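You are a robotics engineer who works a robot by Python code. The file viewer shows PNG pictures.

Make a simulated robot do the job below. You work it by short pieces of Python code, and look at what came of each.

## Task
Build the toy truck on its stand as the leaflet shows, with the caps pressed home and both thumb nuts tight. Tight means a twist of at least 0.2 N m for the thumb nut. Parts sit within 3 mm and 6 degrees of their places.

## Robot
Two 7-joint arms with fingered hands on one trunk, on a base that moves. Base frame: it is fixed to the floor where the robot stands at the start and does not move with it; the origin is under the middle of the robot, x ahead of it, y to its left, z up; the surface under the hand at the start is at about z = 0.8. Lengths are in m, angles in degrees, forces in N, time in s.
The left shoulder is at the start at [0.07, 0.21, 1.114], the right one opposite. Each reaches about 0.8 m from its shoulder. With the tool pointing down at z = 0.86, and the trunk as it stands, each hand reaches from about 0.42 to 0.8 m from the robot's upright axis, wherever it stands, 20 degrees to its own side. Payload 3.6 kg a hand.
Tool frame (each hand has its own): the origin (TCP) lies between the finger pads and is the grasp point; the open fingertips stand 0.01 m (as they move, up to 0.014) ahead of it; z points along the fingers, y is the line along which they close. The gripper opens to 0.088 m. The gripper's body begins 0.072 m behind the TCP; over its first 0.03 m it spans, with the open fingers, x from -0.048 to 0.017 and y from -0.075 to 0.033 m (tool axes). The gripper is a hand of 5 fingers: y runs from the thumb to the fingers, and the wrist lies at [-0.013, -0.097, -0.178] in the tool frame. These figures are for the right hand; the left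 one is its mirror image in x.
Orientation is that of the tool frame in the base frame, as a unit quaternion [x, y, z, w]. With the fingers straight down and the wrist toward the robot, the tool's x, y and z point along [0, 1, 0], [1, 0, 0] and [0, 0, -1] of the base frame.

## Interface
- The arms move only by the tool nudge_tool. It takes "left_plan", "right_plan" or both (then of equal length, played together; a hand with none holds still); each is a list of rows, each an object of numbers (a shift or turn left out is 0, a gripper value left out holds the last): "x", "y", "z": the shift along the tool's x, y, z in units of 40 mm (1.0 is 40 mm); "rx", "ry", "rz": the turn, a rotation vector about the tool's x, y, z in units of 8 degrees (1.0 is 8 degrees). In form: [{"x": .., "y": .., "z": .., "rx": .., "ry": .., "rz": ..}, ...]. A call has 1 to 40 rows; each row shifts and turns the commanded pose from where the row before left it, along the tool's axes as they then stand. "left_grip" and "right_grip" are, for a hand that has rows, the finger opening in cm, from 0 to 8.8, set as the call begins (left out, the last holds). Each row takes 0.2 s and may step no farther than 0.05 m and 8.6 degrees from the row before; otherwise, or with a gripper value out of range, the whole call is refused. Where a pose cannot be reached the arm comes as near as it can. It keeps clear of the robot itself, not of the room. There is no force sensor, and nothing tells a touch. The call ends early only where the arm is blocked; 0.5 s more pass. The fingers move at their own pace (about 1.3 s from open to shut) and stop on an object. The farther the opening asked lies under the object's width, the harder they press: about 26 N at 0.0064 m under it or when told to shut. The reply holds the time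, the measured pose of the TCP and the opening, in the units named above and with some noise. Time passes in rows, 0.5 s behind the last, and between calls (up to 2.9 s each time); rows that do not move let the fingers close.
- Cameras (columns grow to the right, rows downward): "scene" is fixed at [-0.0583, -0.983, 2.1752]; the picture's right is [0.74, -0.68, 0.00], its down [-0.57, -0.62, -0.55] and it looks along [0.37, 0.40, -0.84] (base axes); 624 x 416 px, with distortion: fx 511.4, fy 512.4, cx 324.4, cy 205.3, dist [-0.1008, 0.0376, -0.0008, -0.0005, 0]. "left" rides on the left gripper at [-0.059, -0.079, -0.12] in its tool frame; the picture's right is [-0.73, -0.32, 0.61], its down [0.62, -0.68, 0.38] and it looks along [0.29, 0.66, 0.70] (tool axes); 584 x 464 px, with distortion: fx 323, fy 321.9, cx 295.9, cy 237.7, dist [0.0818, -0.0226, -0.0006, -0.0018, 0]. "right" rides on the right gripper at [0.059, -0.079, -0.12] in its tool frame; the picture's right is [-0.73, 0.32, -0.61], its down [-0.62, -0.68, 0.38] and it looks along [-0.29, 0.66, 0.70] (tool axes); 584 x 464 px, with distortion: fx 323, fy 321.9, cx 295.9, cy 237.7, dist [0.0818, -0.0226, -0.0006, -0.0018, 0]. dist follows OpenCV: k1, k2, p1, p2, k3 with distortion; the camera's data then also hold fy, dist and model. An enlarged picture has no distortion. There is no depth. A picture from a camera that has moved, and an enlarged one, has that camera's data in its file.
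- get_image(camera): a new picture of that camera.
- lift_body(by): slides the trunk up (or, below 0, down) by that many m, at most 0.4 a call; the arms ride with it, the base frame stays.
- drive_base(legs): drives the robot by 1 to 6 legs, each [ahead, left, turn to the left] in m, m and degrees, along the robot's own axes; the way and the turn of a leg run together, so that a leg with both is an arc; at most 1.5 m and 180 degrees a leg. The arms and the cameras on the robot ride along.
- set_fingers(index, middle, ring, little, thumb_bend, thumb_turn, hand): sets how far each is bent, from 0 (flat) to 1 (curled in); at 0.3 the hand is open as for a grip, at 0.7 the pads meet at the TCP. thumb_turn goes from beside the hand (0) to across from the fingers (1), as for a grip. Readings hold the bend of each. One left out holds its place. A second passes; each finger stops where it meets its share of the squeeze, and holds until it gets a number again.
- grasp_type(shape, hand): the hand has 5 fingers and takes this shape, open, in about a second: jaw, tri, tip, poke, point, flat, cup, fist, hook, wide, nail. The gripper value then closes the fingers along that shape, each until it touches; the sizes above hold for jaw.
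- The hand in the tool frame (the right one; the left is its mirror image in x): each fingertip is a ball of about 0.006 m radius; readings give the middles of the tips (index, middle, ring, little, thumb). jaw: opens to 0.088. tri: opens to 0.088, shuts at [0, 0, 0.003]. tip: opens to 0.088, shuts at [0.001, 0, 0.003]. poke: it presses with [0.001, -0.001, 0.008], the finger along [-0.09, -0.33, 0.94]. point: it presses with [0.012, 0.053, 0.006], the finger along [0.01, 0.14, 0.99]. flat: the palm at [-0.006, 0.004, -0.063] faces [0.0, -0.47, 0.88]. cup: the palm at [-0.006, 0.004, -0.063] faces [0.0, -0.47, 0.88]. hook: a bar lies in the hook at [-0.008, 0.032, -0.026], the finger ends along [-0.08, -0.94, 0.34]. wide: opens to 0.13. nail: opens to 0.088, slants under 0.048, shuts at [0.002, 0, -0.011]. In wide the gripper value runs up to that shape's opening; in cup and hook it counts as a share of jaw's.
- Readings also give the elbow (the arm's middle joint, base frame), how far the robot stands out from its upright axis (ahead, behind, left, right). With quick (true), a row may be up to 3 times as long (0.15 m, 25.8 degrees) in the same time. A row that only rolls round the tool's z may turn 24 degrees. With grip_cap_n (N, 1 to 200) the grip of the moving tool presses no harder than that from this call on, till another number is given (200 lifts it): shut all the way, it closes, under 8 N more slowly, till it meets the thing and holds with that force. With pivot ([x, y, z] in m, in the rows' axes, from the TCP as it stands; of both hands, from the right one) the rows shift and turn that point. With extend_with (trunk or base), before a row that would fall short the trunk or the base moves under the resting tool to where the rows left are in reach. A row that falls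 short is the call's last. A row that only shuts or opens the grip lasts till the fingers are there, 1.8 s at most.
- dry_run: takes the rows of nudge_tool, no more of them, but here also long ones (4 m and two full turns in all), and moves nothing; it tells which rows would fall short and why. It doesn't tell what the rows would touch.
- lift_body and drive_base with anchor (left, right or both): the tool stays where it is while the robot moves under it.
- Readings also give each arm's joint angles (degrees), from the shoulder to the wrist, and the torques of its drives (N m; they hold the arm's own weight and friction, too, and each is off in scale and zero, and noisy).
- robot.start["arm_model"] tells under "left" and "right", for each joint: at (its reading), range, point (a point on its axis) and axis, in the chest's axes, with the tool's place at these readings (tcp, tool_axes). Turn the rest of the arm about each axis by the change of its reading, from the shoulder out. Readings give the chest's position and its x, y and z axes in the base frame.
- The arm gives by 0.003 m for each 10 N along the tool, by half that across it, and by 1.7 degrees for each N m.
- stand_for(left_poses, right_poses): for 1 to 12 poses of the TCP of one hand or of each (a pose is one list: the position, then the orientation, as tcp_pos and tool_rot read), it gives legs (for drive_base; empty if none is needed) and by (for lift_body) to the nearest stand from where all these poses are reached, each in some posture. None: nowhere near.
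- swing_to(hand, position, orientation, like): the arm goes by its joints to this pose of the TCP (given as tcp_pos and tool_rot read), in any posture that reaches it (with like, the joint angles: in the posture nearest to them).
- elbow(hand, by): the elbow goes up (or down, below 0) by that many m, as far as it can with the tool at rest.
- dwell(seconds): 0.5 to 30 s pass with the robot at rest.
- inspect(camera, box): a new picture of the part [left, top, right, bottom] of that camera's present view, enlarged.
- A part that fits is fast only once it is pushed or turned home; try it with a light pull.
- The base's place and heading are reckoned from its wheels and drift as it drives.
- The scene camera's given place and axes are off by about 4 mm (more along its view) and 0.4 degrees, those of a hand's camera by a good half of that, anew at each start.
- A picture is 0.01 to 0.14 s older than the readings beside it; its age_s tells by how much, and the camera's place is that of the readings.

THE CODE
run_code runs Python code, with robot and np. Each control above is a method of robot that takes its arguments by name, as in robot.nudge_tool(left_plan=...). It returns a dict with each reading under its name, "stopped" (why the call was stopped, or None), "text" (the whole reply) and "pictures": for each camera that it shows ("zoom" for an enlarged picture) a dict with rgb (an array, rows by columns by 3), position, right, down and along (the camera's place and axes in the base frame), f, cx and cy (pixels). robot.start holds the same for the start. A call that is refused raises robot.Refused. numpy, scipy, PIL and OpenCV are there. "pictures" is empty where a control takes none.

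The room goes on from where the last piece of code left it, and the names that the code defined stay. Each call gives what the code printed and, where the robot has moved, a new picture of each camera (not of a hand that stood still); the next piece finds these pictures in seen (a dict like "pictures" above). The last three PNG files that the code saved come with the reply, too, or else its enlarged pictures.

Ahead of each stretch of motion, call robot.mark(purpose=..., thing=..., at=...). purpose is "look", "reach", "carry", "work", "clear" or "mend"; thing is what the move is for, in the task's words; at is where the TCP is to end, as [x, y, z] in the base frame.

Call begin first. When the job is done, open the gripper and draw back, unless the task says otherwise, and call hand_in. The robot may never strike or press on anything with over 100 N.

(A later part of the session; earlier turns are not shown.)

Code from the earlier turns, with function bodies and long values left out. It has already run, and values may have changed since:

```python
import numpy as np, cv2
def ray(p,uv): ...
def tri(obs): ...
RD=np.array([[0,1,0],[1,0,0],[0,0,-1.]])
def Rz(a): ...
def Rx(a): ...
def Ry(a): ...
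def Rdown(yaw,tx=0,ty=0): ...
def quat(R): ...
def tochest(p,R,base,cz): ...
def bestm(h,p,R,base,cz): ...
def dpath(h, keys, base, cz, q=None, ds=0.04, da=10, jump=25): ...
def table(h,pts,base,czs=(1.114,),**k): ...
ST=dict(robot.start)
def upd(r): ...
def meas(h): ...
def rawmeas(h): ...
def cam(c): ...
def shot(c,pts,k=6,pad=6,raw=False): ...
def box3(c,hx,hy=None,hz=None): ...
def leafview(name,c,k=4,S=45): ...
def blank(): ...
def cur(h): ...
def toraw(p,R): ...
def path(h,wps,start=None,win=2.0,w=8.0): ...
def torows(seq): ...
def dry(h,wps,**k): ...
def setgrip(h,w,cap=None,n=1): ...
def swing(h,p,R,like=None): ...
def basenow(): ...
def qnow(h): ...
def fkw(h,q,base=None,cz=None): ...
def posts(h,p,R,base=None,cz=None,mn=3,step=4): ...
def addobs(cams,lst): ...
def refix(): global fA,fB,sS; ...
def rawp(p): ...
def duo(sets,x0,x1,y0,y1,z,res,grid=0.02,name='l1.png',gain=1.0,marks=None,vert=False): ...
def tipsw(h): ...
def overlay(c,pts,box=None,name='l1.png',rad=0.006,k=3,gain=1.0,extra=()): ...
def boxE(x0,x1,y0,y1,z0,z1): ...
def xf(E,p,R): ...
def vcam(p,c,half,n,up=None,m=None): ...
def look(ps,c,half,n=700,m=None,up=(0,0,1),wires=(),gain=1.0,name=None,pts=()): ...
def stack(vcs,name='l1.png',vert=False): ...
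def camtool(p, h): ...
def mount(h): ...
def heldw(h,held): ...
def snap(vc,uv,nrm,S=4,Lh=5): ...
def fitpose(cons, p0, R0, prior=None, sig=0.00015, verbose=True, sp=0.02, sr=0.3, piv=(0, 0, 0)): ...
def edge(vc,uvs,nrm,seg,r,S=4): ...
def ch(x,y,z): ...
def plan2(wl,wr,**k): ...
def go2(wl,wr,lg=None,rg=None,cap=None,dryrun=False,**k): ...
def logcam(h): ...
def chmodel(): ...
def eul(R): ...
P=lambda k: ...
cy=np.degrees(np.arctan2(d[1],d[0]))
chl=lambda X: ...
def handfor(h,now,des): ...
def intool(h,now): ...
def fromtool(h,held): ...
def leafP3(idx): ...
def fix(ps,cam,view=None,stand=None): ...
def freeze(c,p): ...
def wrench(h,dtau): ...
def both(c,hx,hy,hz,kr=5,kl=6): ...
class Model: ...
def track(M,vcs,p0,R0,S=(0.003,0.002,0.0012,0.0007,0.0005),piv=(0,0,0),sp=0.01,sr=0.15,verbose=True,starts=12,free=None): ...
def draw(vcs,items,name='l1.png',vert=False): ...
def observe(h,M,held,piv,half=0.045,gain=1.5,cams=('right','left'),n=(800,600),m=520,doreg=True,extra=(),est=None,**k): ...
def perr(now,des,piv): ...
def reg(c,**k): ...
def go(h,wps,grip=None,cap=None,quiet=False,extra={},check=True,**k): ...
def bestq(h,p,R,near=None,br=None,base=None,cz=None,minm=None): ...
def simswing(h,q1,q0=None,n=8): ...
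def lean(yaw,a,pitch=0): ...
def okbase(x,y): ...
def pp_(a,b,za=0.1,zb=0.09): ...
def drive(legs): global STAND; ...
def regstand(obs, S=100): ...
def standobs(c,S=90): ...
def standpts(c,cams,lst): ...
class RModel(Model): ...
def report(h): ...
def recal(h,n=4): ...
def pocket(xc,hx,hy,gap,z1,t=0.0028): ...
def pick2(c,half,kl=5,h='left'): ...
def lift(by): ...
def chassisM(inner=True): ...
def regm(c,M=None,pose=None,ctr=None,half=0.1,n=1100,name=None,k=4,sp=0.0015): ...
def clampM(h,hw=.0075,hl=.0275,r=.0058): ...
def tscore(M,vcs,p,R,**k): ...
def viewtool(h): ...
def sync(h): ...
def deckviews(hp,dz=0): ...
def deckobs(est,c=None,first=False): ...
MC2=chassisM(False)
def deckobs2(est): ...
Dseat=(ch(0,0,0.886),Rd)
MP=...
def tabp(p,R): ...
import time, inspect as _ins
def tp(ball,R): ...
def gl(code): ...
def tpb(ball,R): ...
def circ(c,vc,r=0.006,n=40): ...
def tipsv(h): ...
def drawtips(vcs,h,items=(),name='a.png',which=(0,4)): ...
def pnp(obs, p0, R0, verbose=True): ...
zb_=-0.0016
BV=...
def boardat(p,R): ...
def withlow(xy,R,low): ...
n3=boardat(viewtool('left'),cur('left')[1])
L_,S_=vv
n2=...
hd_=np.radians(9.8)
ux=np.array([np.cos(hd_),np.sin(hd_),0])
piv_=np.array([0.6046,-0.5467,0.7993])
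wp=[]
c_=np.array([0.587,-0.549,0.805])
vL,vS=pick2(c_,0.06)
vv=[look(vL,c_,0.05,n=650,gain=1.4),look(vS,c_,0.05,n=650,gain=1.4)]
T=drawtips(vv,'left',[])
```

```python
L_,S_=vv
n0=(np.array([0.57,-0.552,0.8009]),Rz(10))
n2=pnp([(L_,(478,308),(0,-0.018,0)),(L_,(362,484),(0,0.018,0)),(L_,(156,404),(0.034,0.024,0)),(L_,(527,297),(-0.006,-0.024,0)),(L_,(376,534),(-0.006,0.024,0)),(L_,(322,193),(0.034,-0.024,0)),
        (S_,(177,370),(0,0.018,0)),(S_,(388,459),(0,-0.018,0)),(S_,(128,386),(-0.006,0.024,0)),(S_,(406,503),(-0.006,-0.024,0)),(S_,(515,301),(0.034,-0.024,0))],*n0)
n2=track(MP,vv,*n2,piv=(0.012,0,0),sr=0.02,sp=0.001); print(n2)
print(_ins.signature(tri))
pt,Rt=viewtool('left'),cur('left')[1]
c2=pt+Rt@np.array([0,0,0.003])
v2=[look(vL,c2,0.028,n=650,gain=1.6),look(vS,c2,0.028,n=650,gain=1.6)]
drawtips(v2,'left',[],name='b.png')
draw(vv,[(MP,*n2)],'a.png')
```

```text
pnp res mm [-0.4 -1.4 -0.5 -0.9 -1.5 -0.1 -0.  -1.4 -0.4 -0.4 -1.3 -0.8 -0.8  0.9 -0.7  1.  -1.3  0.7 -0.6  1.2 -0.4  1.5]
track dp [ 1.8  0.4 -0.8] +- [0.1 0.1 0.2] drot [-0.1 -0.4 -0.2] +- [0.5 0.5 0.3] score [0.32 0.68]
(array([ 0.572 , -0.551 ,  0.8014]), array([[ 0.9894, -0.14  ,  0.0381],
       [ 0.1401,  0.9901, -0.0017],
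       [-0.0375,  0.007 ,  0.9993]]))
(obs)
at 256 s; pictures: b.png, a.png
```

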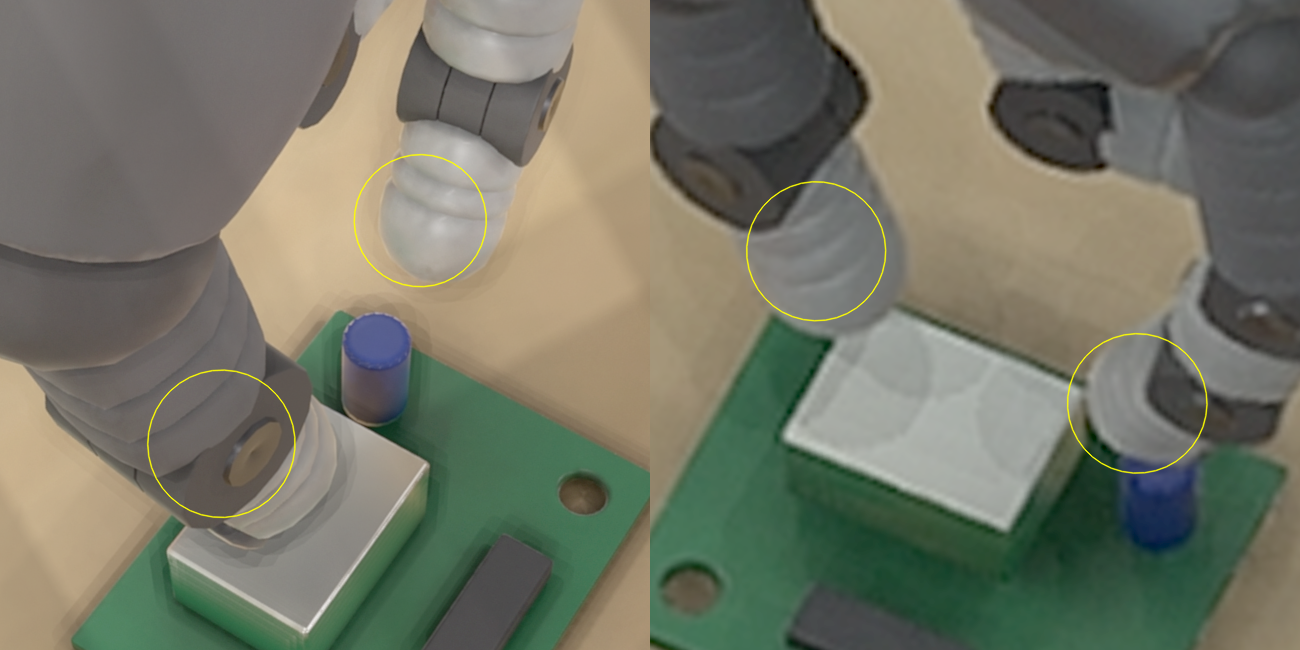

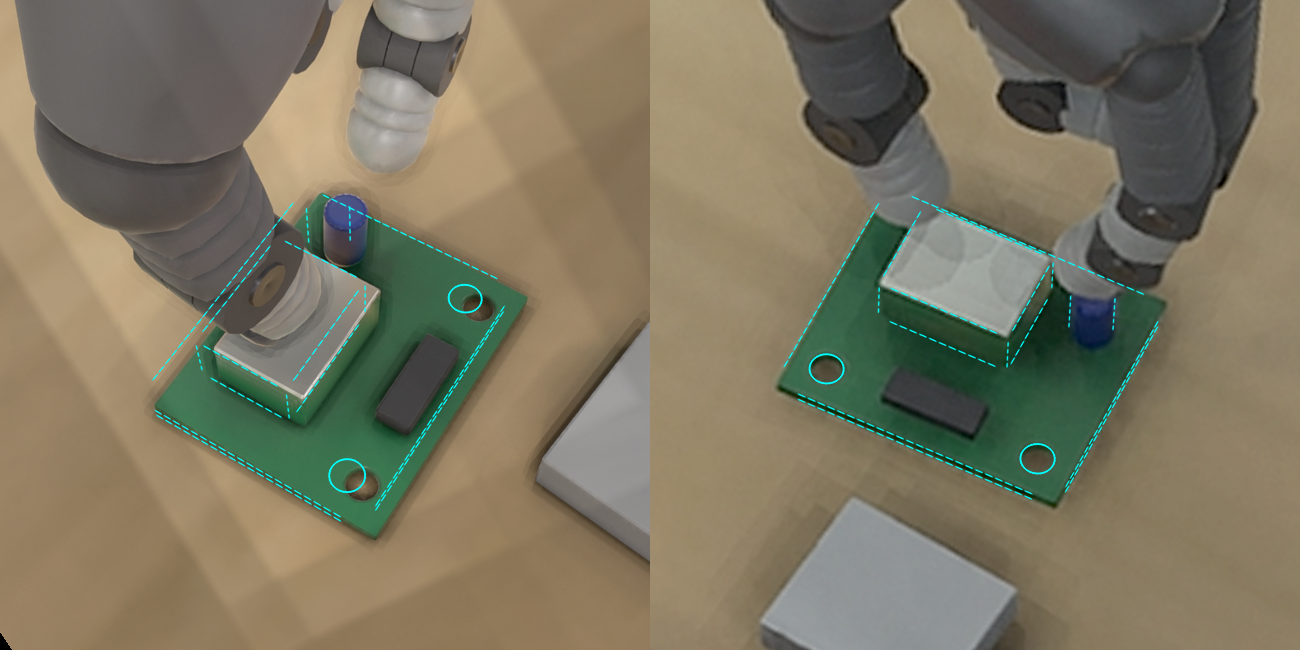

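```python
def flatfit(M,vc,p,yaw,z,piv=(0,0,0),sp=0.004):
    o=track(M,[vc],np.array([p[0],p[1],z]),Rz(yaw),piv=piv,sp=np.array([sp,sp,1e-5]),sr=np.array([1e-4,1e-4,0.05]),starts=16); return o
nS=flatfit(MP,S_,n2[0],8,0.8009); nL=flatfit(MP,L_,n2[0]+[-0.002,0,0],8,0.8009)
print(nS[0],eul(nS[1]),nL[0],eul(nL[1]))
draw([L_],[(MP,*nL)]); draw([S_],[(MP,*nS)]); stack([L_,S_],'a.png')
print('cmd',cur('left')[0],'view',viewtool('left'),'meas',meas('left')[0],'true',viewtool('left')+nS[0]-nL[0])
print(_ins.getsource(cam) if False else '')
```

```text
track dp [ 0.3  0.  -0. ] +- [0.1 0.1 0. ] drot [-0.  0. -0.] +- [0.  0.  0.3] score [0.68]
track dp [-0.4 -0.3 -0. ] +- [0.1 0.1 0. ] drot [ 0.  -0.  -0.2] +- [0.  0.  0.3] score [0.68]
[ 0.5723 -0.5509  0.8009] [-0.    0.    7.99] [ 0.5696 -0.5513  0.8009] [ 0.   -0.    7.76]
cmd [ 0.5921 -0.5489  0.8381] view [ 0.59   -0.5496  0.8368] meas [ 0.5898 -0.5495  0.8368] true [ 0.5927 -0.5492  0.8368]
at 256 s; pictures: l1.png, a.png
```

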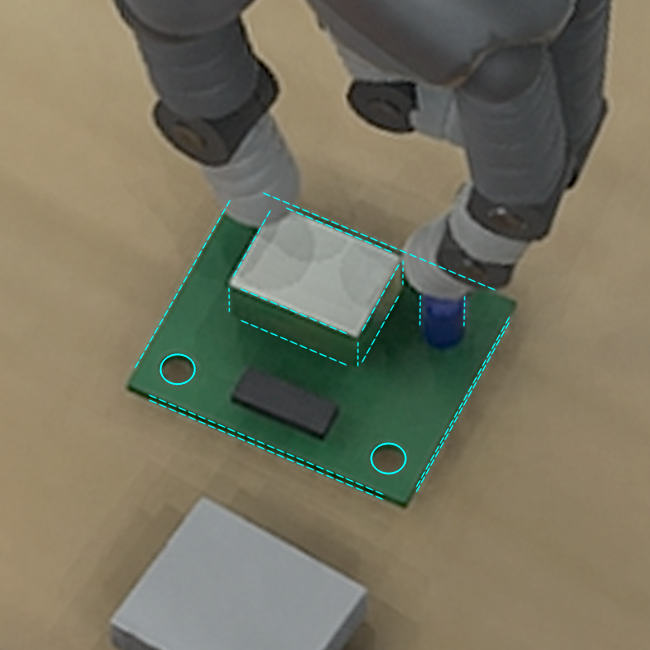

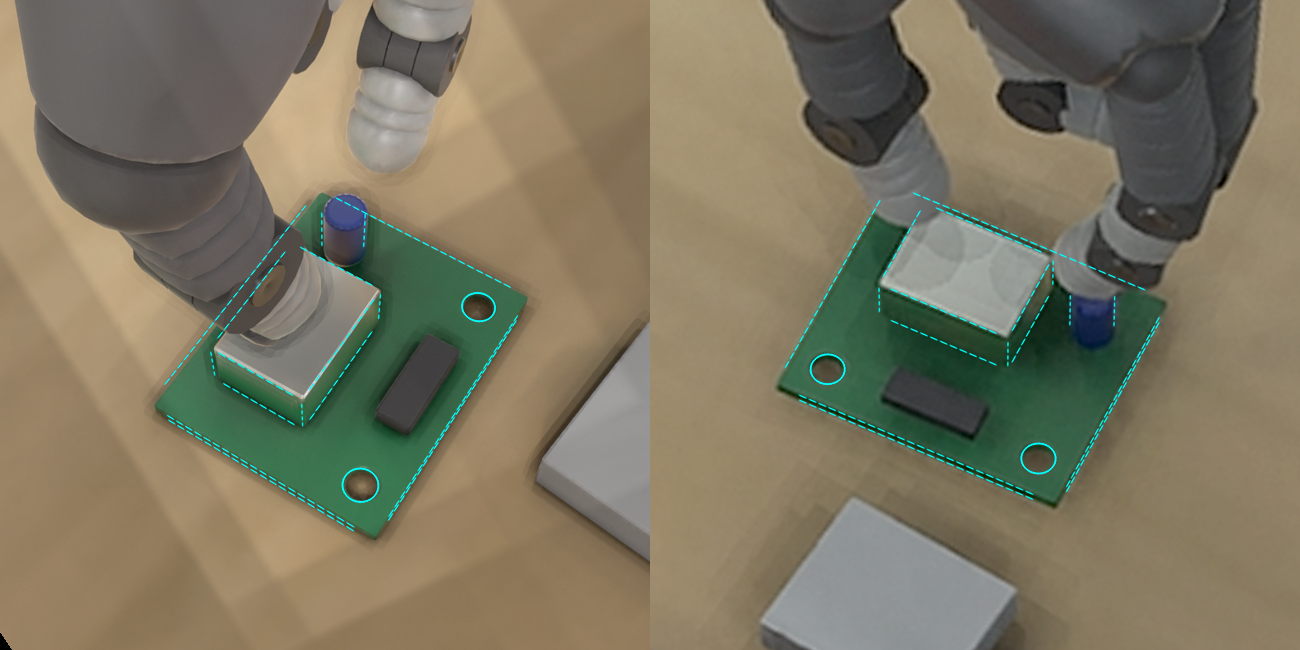

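```python
dv=nS[0]-nL[0]
A_=dict(v2[0]); A_['position']=A_['position']+dv
def tri2(obs):
    A=np.zeros((3,3)); b=np.zeros(3)
    for vc,uv in obs:
        d=ray(vc,np.array(uv,float)); d=d/np.linalg.norm(d); M=np.eye(3)-np.outer(d,d); A+=M; b+=M@vc['position']
    X=np.linalg.solve(A,b)
    return X,[np.round(np.linalg.norm(np.cross(X-vc['position'],ray(vc,np.array(uv,float))/np.linalg.norm(ray(vc,np.array(uv,float)))))*1e3,1) for vc,uv in obs]
ptrue=viewtool('left')+dv; Rt=cur('left')[1]
for nm,ua,ub in [('index',(437,228),(490,405)),('thumb',(268,478),(185,268))]:
    X,e_=tri2([(A_,ua),(v2[1],ub)]); print(nm,np.round(X,4),e_,np.round(Rt.T@(X-ptrue)*1e3,1))
blank()
```

```text
index [ 0.5925 -0.5652  0.8318] [np.float64(0.4), np.float64(0.4)] [-2.5 15.7  5.2]
thumb [ 0.5878 -0.5358  0.8317] [np.float64(1.0), np.float64(1.0)] [ -2.1 -14.1   5.3]
at 256 s; pictures: l1.png
```

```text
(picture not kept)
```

```python
now=nS
sync('left')
BO=np.array([0,0.0008,0.005])
R1=Rdown(-82)
tg=now[0]+now[1]@np.array([0.0152,0.004,0.0073])
robot.mark(purpose='reach',thing='green board',at=[float(v) for v in tpb(tg,R1)])
go('left',[(tpb(tg+[0,0,0.016],R1),R1,0.004,2),(tpb(tg,R1),R1,0.005)],grip=0.031)
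c_=now[0]+now[1]@np.array([0.014,0,0.006])
vL,vS=pick2(c_,0.045)
vv=[look(vL,c_,0.038,n=650,gain=1.5),look(vS,c_,0.038,n=650,gain=1.5)]
T=drawtips(vv,'left',[(MP,*now)]); print((T[[0,4]]-now[0])@now[1]*1e3)
```

```text
sync left [-2.  -0.7 -1.3]
left t 257.5 at [ 0.5867 -0.5447  0.8135] err mm [-0.1 -0.7  0.3] deg [-0.36  0.21 -0.17] grip 0.0293 q [56.8, 78.9, -83.3, 98.0, 110.9, -36.2, -50.9] cz 1.1628
[[ 17.4083 -17.1214   8.1993]
 [ 17.3003  26.0786   9.8993]]
at 258 s; pictures: scene, left, a.png
```

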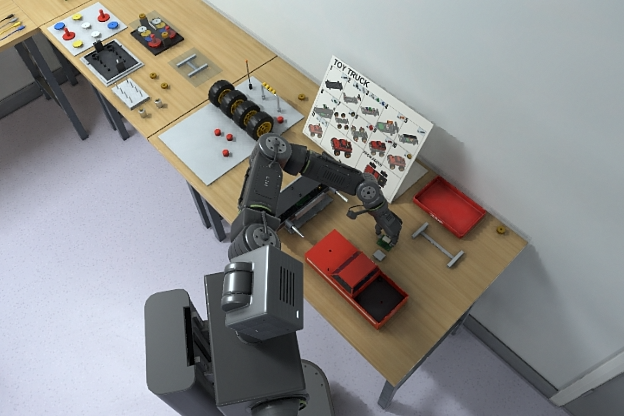

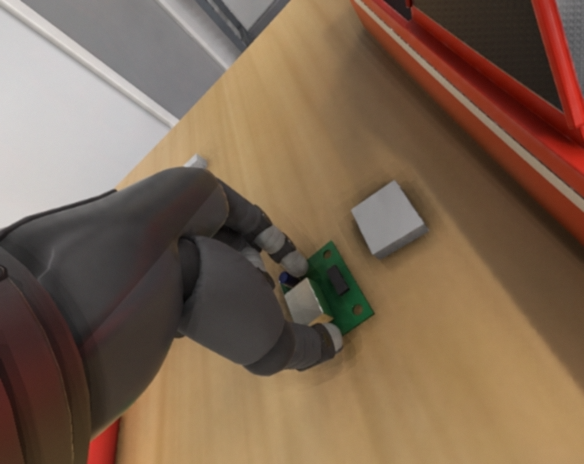

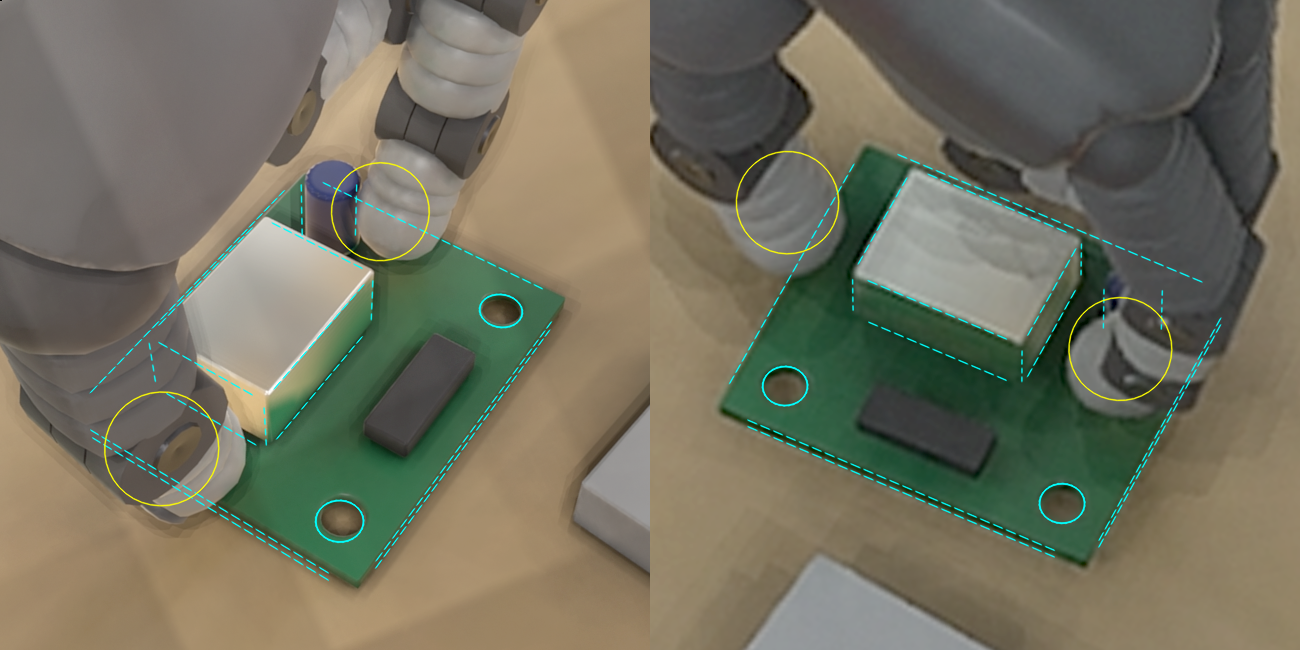

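```python
for nm,ua,ub in [('index',(401,216),(468,367)),('thumb',(187,458),(135,222))]:
    X,e_=tri2([(vv[0],ua),(vv[1],ub)]); print(nm,e_,np.round((X-now[0])@now[1]*1e3,1), np.round(R1.T@(X-viewtool('left'))*1e3,1))
print(viewtool('left'),cur('left')[0],meas('left')[0])
blank()
```

```text
index [np.float64(0.1), np.float64(0.1)] [ 15.  -18.    8.2] [-2.1 22.2  4.1]
thumb [np.float64(0.2), np.float64(0.2)] [14.8 25.2  9.4] [ -2.3 -21.1   2.9]
[ 0.5887 -0.5444  0.8132] [ 0.5867 -0.5441  0.8132] [ 0.5867 -0.5447  0.8135]
at 258 s; pictures: l1.png
```

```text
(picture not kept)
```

```python
p_,R_=cur('left')
R2=max((lean(-82,0,q) for q in(-1.5,1.5)),key=lambda R:(R@np.array([0,1,0]))[2])
go('left',[(p_+[0.0004,0,-0.0019],R2,0.003)])
setgrip('left',0.014,cap=7)
vL,vS=pick2(c_,0.045)
vv=[look(vL,c_,0.038,n=650,gain=1.5),look(vS,c_,0.038,n=650,gain=1.5)]
n1=track(MP,vv,*now,piv=(0.014,0,0),sr=0.08)
T=drawtips(vv,'left',[(MP,*n1)]); print((T[[0,4]]-n1[0])@n1[1]*1e3, eul(n1[1]))
```

```text
left t 258.7 at [ 0.5878 -0.5447  0.8135] err mm [ 0.6 -0.7  2.2] deg [ 0.13 -0.12  0.06] grip 0.0293 q [55.9, 79.1, -82.9, 97.6, 113.0, -34.9, -53.4] cz 1.1628
left t 260.0 at [ 0.5875 -0.544   0.8113] err mm [0.3 0.  0. ] deg [-0.1  -0.13 -0.05] grip 0.0206 q [55.8, 79.1, -82.9, 97.6, 113.1, -34.8, -53.5] cz 1.1628
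  tips [[-0.0013, 0.0139, 0.0026], [0.0074, -0.0026, -0.0452], [0.0211, -0.0064, -0.05], [0.0295, -0.0077, -0.0559], [0.0008, -0.0161, 0.0023]] bend [0.62, 0.97, 0.98, 0.99, 0.6, 1.0]
track dp [-0.9 -0.7  0.6] +- [0.1 0.1 0.2] drot [ 0.3  0.5 -0.8] +- [0.5 0.5 0.3] score [0.52 0.43]
[[15.4127 -9.3907  7.9768]
 [17.0771 20.6304  7.293 ]] [0.4  0.43 7.16]
at 260 s; pictures: scene, left, a.png
```

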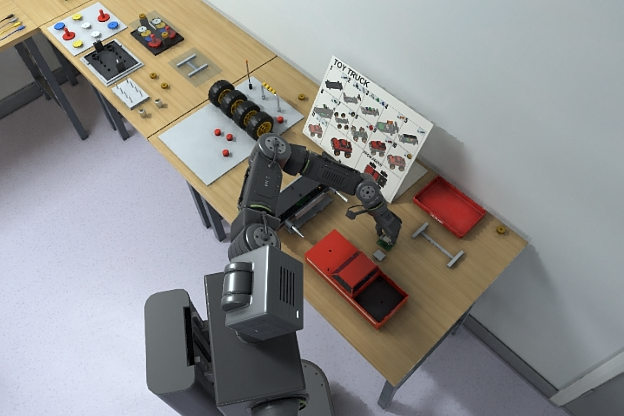

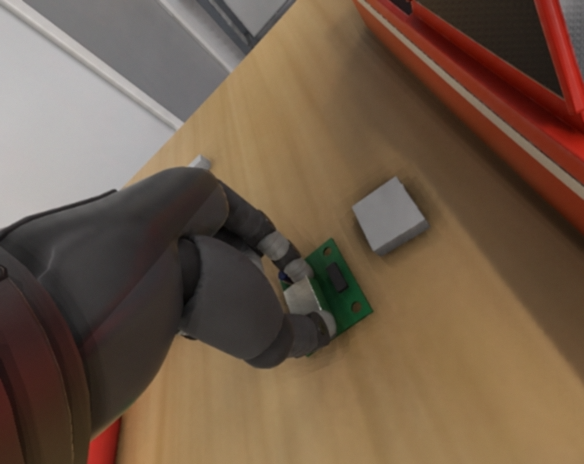

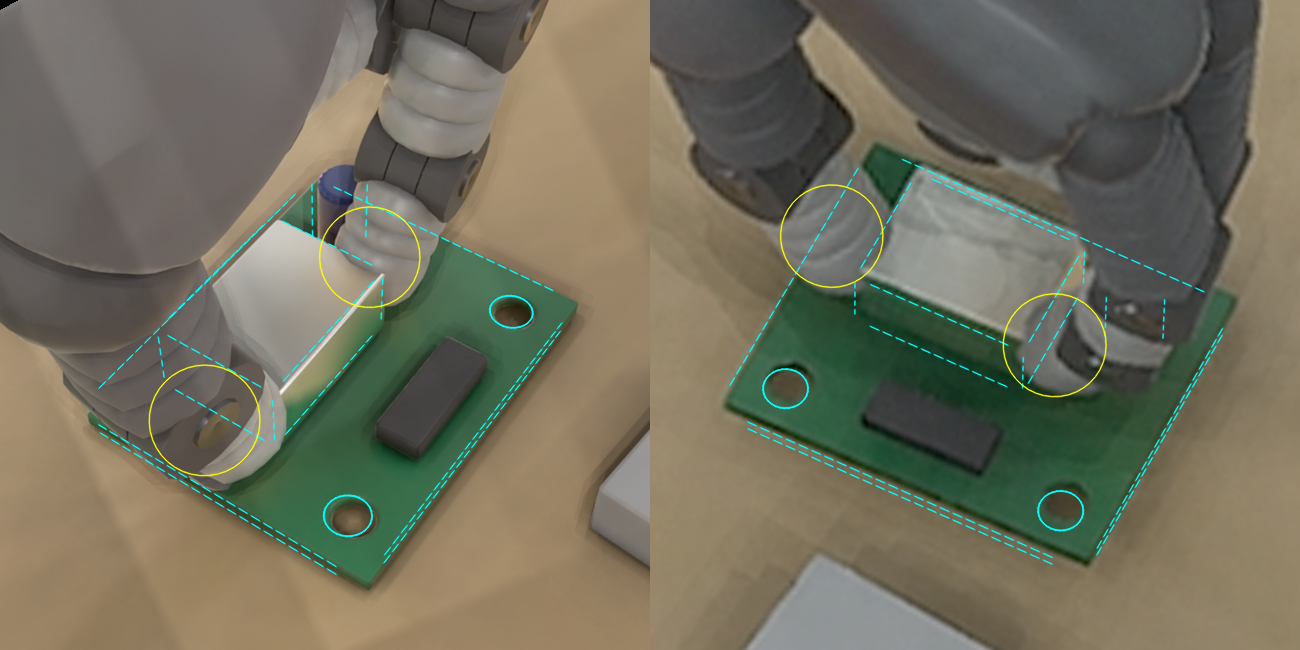

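```python
p_,R_=cur('left')
rel=(R_.T@(n1[0]-viewtool('left')),R_.T@n1[1])
hovb=ch(-0.012,0,0.8926+0.018)
robot.mark(purpose='carry',thing='green board',at=[float(v) for v in ch(0.004,0.004,0.903)])
go('left',[(p_+[0,0.002,0.02],R_,0.008)])
def seeheld(M,h,rel,ctr,half,gain=1.5,sr=0.08,name='a.png',sp=0.01):
    global vv,vL,vS
    g=(viewtool(h)+cur(h)[1]@rel[0],cur(h)[1]@rel[1]); c_=g[0]+g[1]@np.array(ctr,float)
    vL,vS=pick2(c_,half*1.2,h=h); vv=[look(vL,c_,half,n=650,gain=gain),look(vS,c_,half,n=650,gain=gain)]
    n1=track(M,vv,*g,piv=ctr,sr=sr,sp=sp); draw(vv,[(M,*n1)],name); print('pose',np.round(n1[0],4),eul(n1[1])); return n1
n1=seeheld(MP,'left',rel,(0.014,0,0.004),0.038)
```

```text
left t 261.6 at [ 0.5868 -0.5415  0.833 ] err mm [-0.3  0.5  1.7] deg [-0.11 -0.02 -0.06] grip 0.0194 q [57.2, 81.2, -81.6, 99.9, 112.3, -37.1, -51.4] cz 1.1628
track dp [ 0.4 -0.9 -0.6] +- [0.1 0.1 0.2] drot [-0.5 -1.4  1.9] +- [0.5 0.7 0.3] score [0.6 0.3]
pose [ 0.5712 -0.5494  0.8208] [-0.25 -0.87  9.07]
at 262 s; pictures: scene, left, a.png
```

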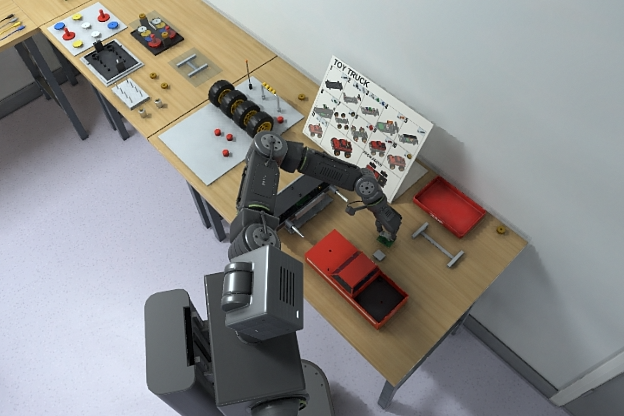

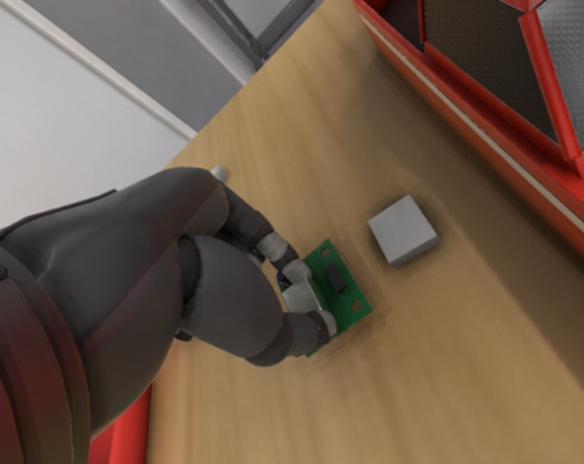

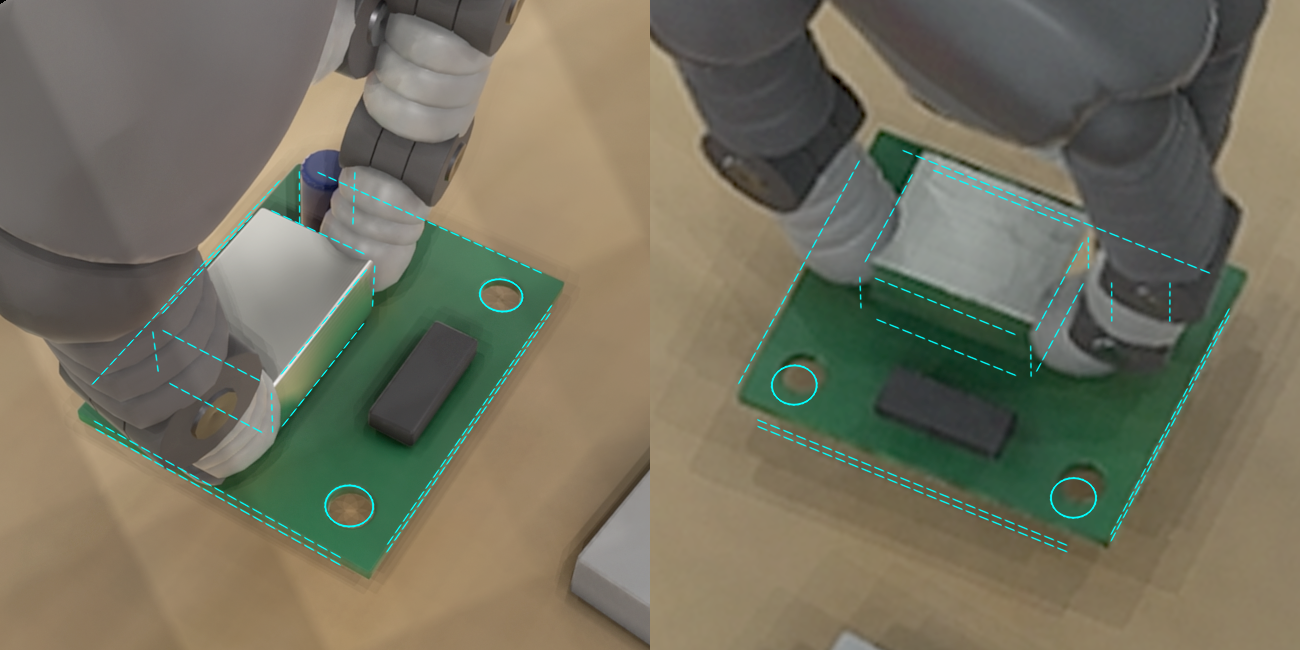

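```python
p_,R_=cur('left')
vt=viewtool('left'); rel=(R_.T@(n1[0]-vt),R_.T@n1[1])
def handat(rel,des): R=des[1]@rel[1].T; return des[0]-R@rel[0],R
des=(ch(-0.012,0,0.909),Rz(cy)); ph,Rh=handat(rel,des); print(ph,eul(Rh@RD.T))
go('left',[(np.array([0.575,-0.50,0.885]),R_,0.025),(ph+[0.02,-0.07,0.015],Rh,0.035),(ph,Rh,0.018)])
regm('left',M=MC2,name='b.png')
n1=seeheld(MP,'left',rel,(0.008,0,-0.004),0.04)
```

```text
[ 0.488  -0.2611  0.9197] [ -0.87  -1.27 -89.99]
left t 265.2 at [ 0.4904 -0.2604  0.918 ] err mm [ 2.4  0.7 -1.7] deg [-0.34  0.16  0.03] grip 0.0196 q [67.2, 118.3, -93.1, 93.4, 141.5, -70.4, -102.0] cz 1.161
Traceback (most recent call last):
  File "code131", line 6, in <module>
    regm('left',M=MC2,name='b.png')
    ~~~~^^^^^^^^^^^^^^^^^^^^^^^^^^^
  File "code82", line 4, in regm
    p=cam(c); key=(c,tuple(p['position'])); T=shot(c,box3(ctr,half*0.8,half*0.8,0.02),k=k); vc=look(T,ctr,half,n,int(n*0.8),gain=1.4)
                                                     ~~~~^^^^^^^^^^^^^^^^^^^^^^^^^^^^
  File "code18", line 23, in box3
    return np.array([[c[0]+a*hx,c[1]+b*hy,c[2]+d*hz] for a in(-1,1) for b in(-1,1) for d in(-1,1)])
                      ~^^^
TypeError: 'NoneType' object is not subscriptable
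at 265 s; pictures: scene, left
```

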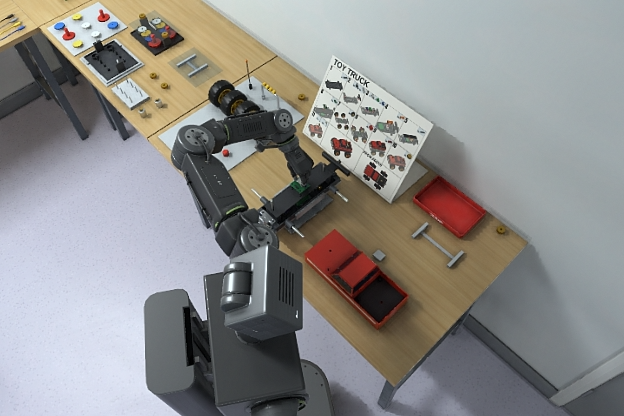

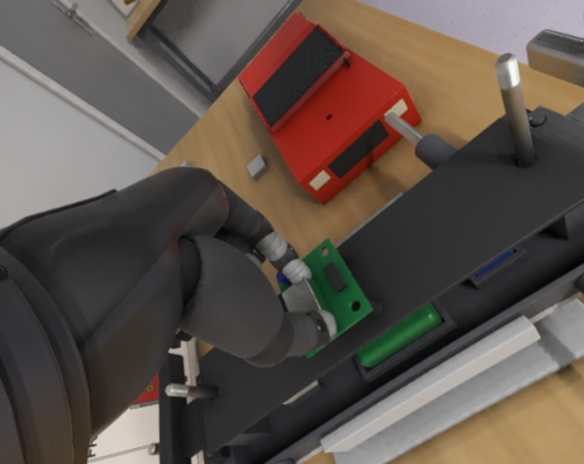

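```python
regm('left',M=MC2,ctr=ch(-0.02,0,0.87),half=0.13,name='b.png')
n1=seeheld(MP,'left',rel,(0.008,0,-0.004),0.04,gain=2.0)
def pinw(c,r,z0,z1,n=16):
    t=np.linspace(0,2*np.pi,n+1); ring=lambda z:np.c_[c[0]+r*np.cos(t),c[1]+r*np.sin(t),np.full(n+1,z)]
    return [ring(z0),ring(z1)]
PW=sum([pinw(ch(-0.012,s*0.018,0),0.002,0.891,0.899) for s in(-1,1)],[])
draw(vv,[(MP,*n1),PW],'a.png')
print(chl(n1[0]), Dseat)
```

```text
regm left moved [ 1.87  0.47 -1.72] [0.01 0.03 0.01]
track dp [-1.  -0.5  0.1] +- [0.1 0.1 0.1] drot [-1.1  2.6 -0.4] +- [0.4 0.5 0.3] score [0.54 0.43]
pose [ 0.4752 -0.2652  0.9074] [-1.04  2.58  0.62]
[-0.0083  0.0015  0.9074] (array([ 0.4836, -0.2666,  0.886 ]), array([[ 0.9998, -0.0185,  0.    ],
       [ 0.0185,  0.9998,  0.    ],
       [ 0.    ,  0.    ,  1.    ]]))
at 265 s; pictures: b.png, a.png
```

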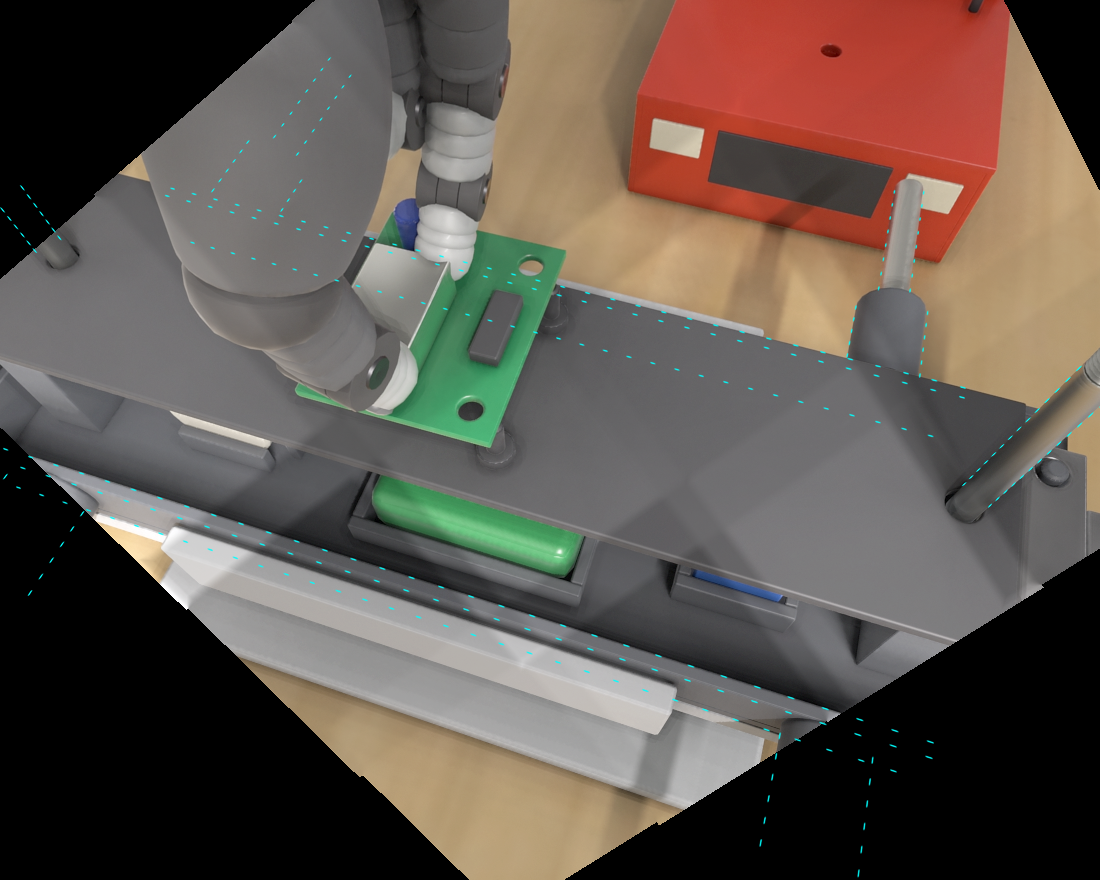

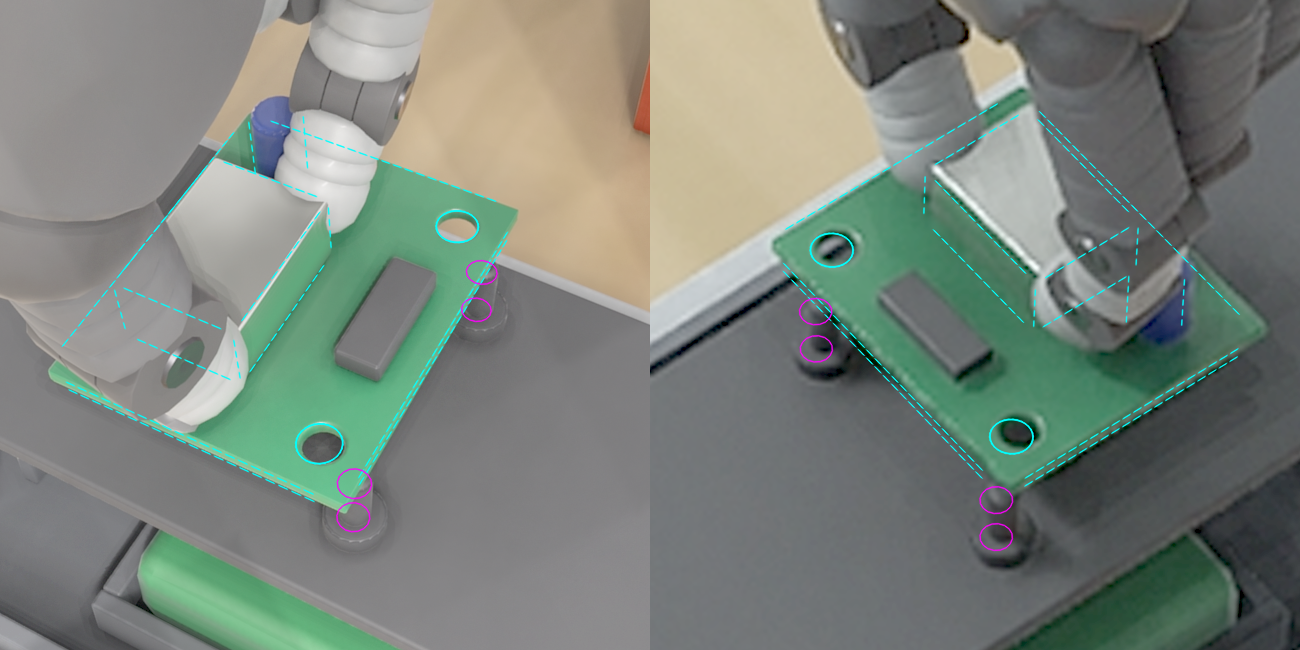

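```python
cc_=ch(-0.010,0,0.899)
vL=shot('left',box3(cc_,0.015,0.03,0.012),k=6); vS=shot('scene',box3(cc_,0.015,0.03,0.012),k=6)
v2=[look(vL,cc_,0.026,n=900,gain=2.0),look(vS,cc_,0.026,n=900,gain=2.0)]
def stretch(vc,lo=2,hi=60):
    g=vc['rgb'].astype(np.float32); a_,b_=np.percentile(g.mean(-1),[lo,hi]); vc['im']=np.clip((g-a_)/(b_-a_)*200+10,0,255).astype(np.uint8); return vc
stack([stretch(v2[0],1,70),stretch(v2[1],1,75)],'a.png')
```

```text
at 265 s; pictures: a.png
```

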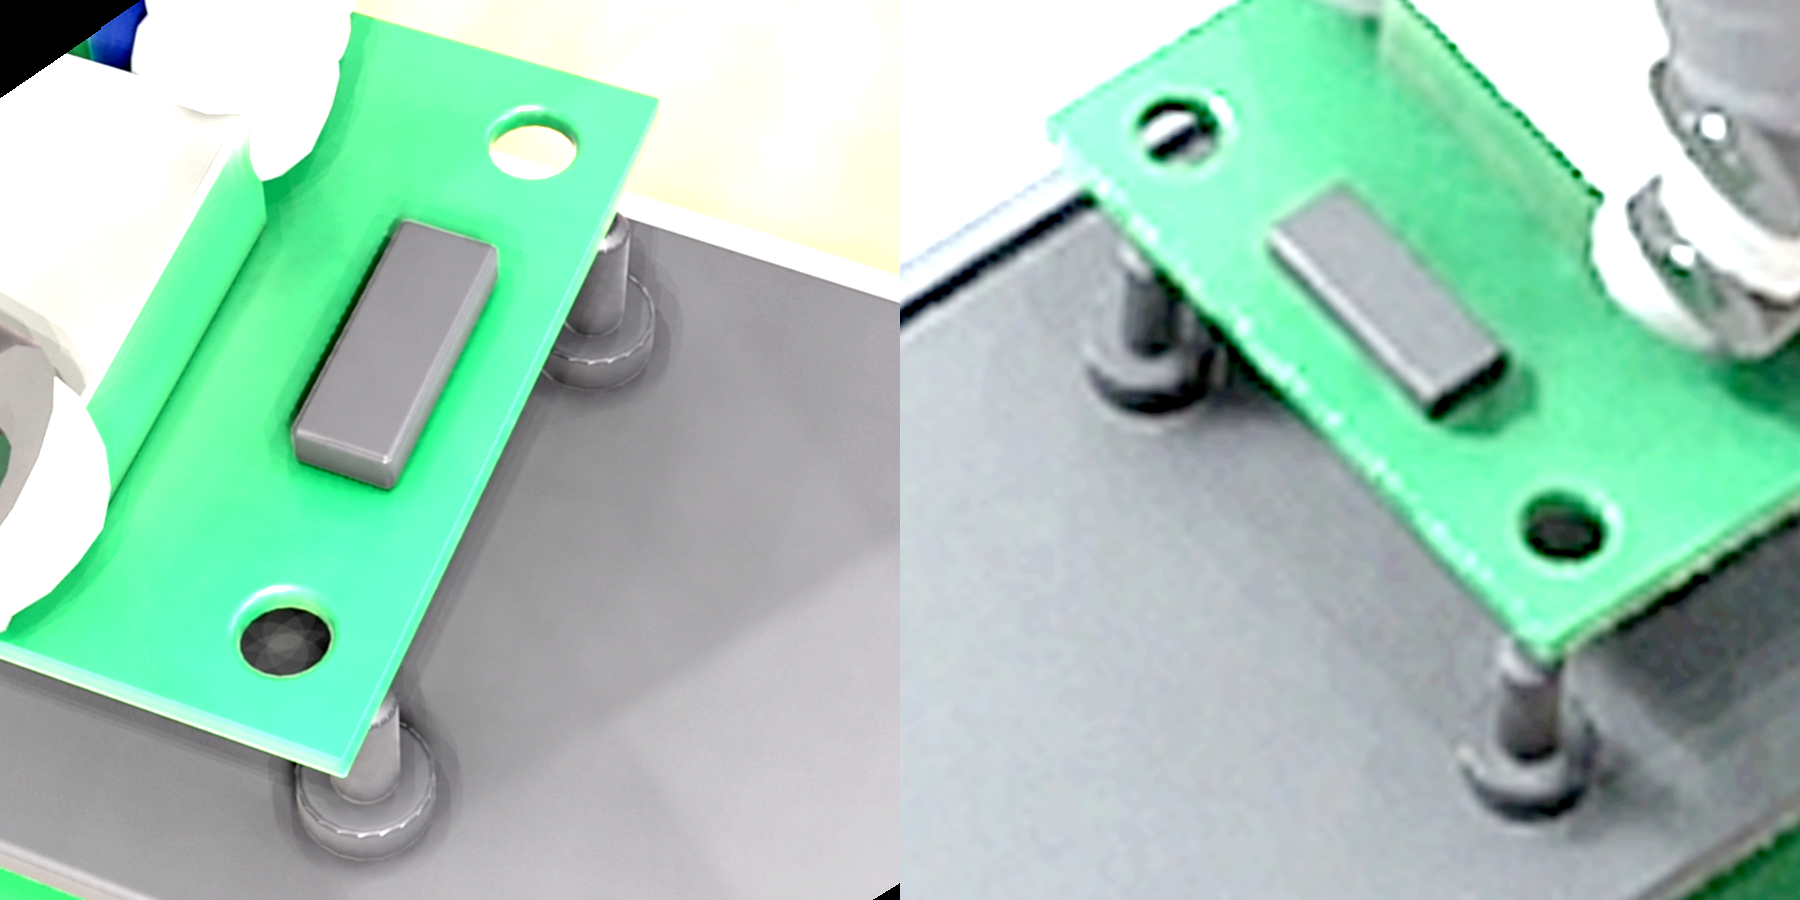

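```python
pk={'boss+':((366,775),(250,338)),'boss-':((596,313),(627,742)),'hole+':((286,641),(278,134)),'hole-':((533,152),(662,530)),'chip++':((295,433),(440,184)),'chip-+':((392,462),(368,232)),'chip--':((495,249),(525,402)),'chip+-':((402,221),(603,352))}
XX={}
for k_,(ua,ub) in pk.items():
    X,e_=tri2([(v2[0],ua),(v2[1],ub)]); XX[k_]=X; print(k_,np.round(chl(X)*1e3,1),e_)
blank()
```

```text
boss+ [-11.6  17.6 891.5] [np.float64(0.5), np.float64(0.5)]
boss- [-11.9 -18.4 891.5] [np.float64(0.6), np.float64(0.6)]
hole+ [ -8.2  19.4 906.7] [np.float64(0.6), np.float64(0.6)]
hole- [ -8.  -16.5 907.2] [np.float64(0.6), np.float64(0.6)]
chip++ [ -4.2   9.1 909.9] [np.float64(0.6), np.float64(0.6)]
chip-+ [ -9.7   8.9 910. ] [np.float64(0.6), np.float64(0.6)]
chip-- [ -9.8  -6.3 910.4] [np.float64(0.4), np.float64(0.4)]
chip+- [ -4.1  -6.3 910.3] [np.float64(0.4), np.float64(0.4)]
at 265 s; pictures: l1.png
```

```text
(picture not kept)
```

```python
hc=(XX['hole+']+XX['hole-'])/2; bc=(XX['boss+']+XX['boss-'])/2
dl=XX['hole+']-XX['hole-']; db=XX['boss+']-XX['boss-']
yh=np.degrees(np.arctan2(-dl[0],dl[1])); yb=np.degrees(np.arctan2(-db[0],db[1]))
now=(hc+[0,0,0.0008],Rz(yh)@Ry(2.0)@Rx(-0.8)); PINS=(bc.copy(),Rz(yb)); print(yh,yb)
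sync('left')
des=(np.array([bc[0],bc[1],0.9034]),Rz(yb))
ph,Rh=handfor('left',now,des)
go('left',[(ph,Rh,0.003)])
rel=(Rh.T@(des[0]-ph),Rh.T@des[1])
regm('left',M=MC2,ctr=ch(-0.02,0,0.87),half=0.13)
cc_=ch(-0.010,0,0.898)
vL=shot('left',box3(cc_,0.015,0.03,0.012),k=6); vS=shot('scene',box3(cc_,0.015,0.03,0.012),k=6)
v2=[look(vL,cc_,0.026,n=900,gain=2.0),look(vS,cc_,0.026,n=900,gain=2.0)]
stack([stretch(v2[0],1,85),stretch(v2[1],1,85)],'a.png')
```

```text
1.3429353690726231 0.6279791401196583
sync left [ 4.4  2.  -2. ]
left t 266.4 at [ 0.4865 -0.2632  0.9159] err mm [-2.  -1.8  1.9] deg [-0.02  0.19 -0.26] grip 0.0192 q [67.4, 119.7, -93.7, 96.1, 140.2, -68.0, -103.0] cz 1.161
regm left moved [ 0.44  0.09 -1.25] [0.01 0.05 0.01]
at 266 s; pictures: scene, left, a.png
```

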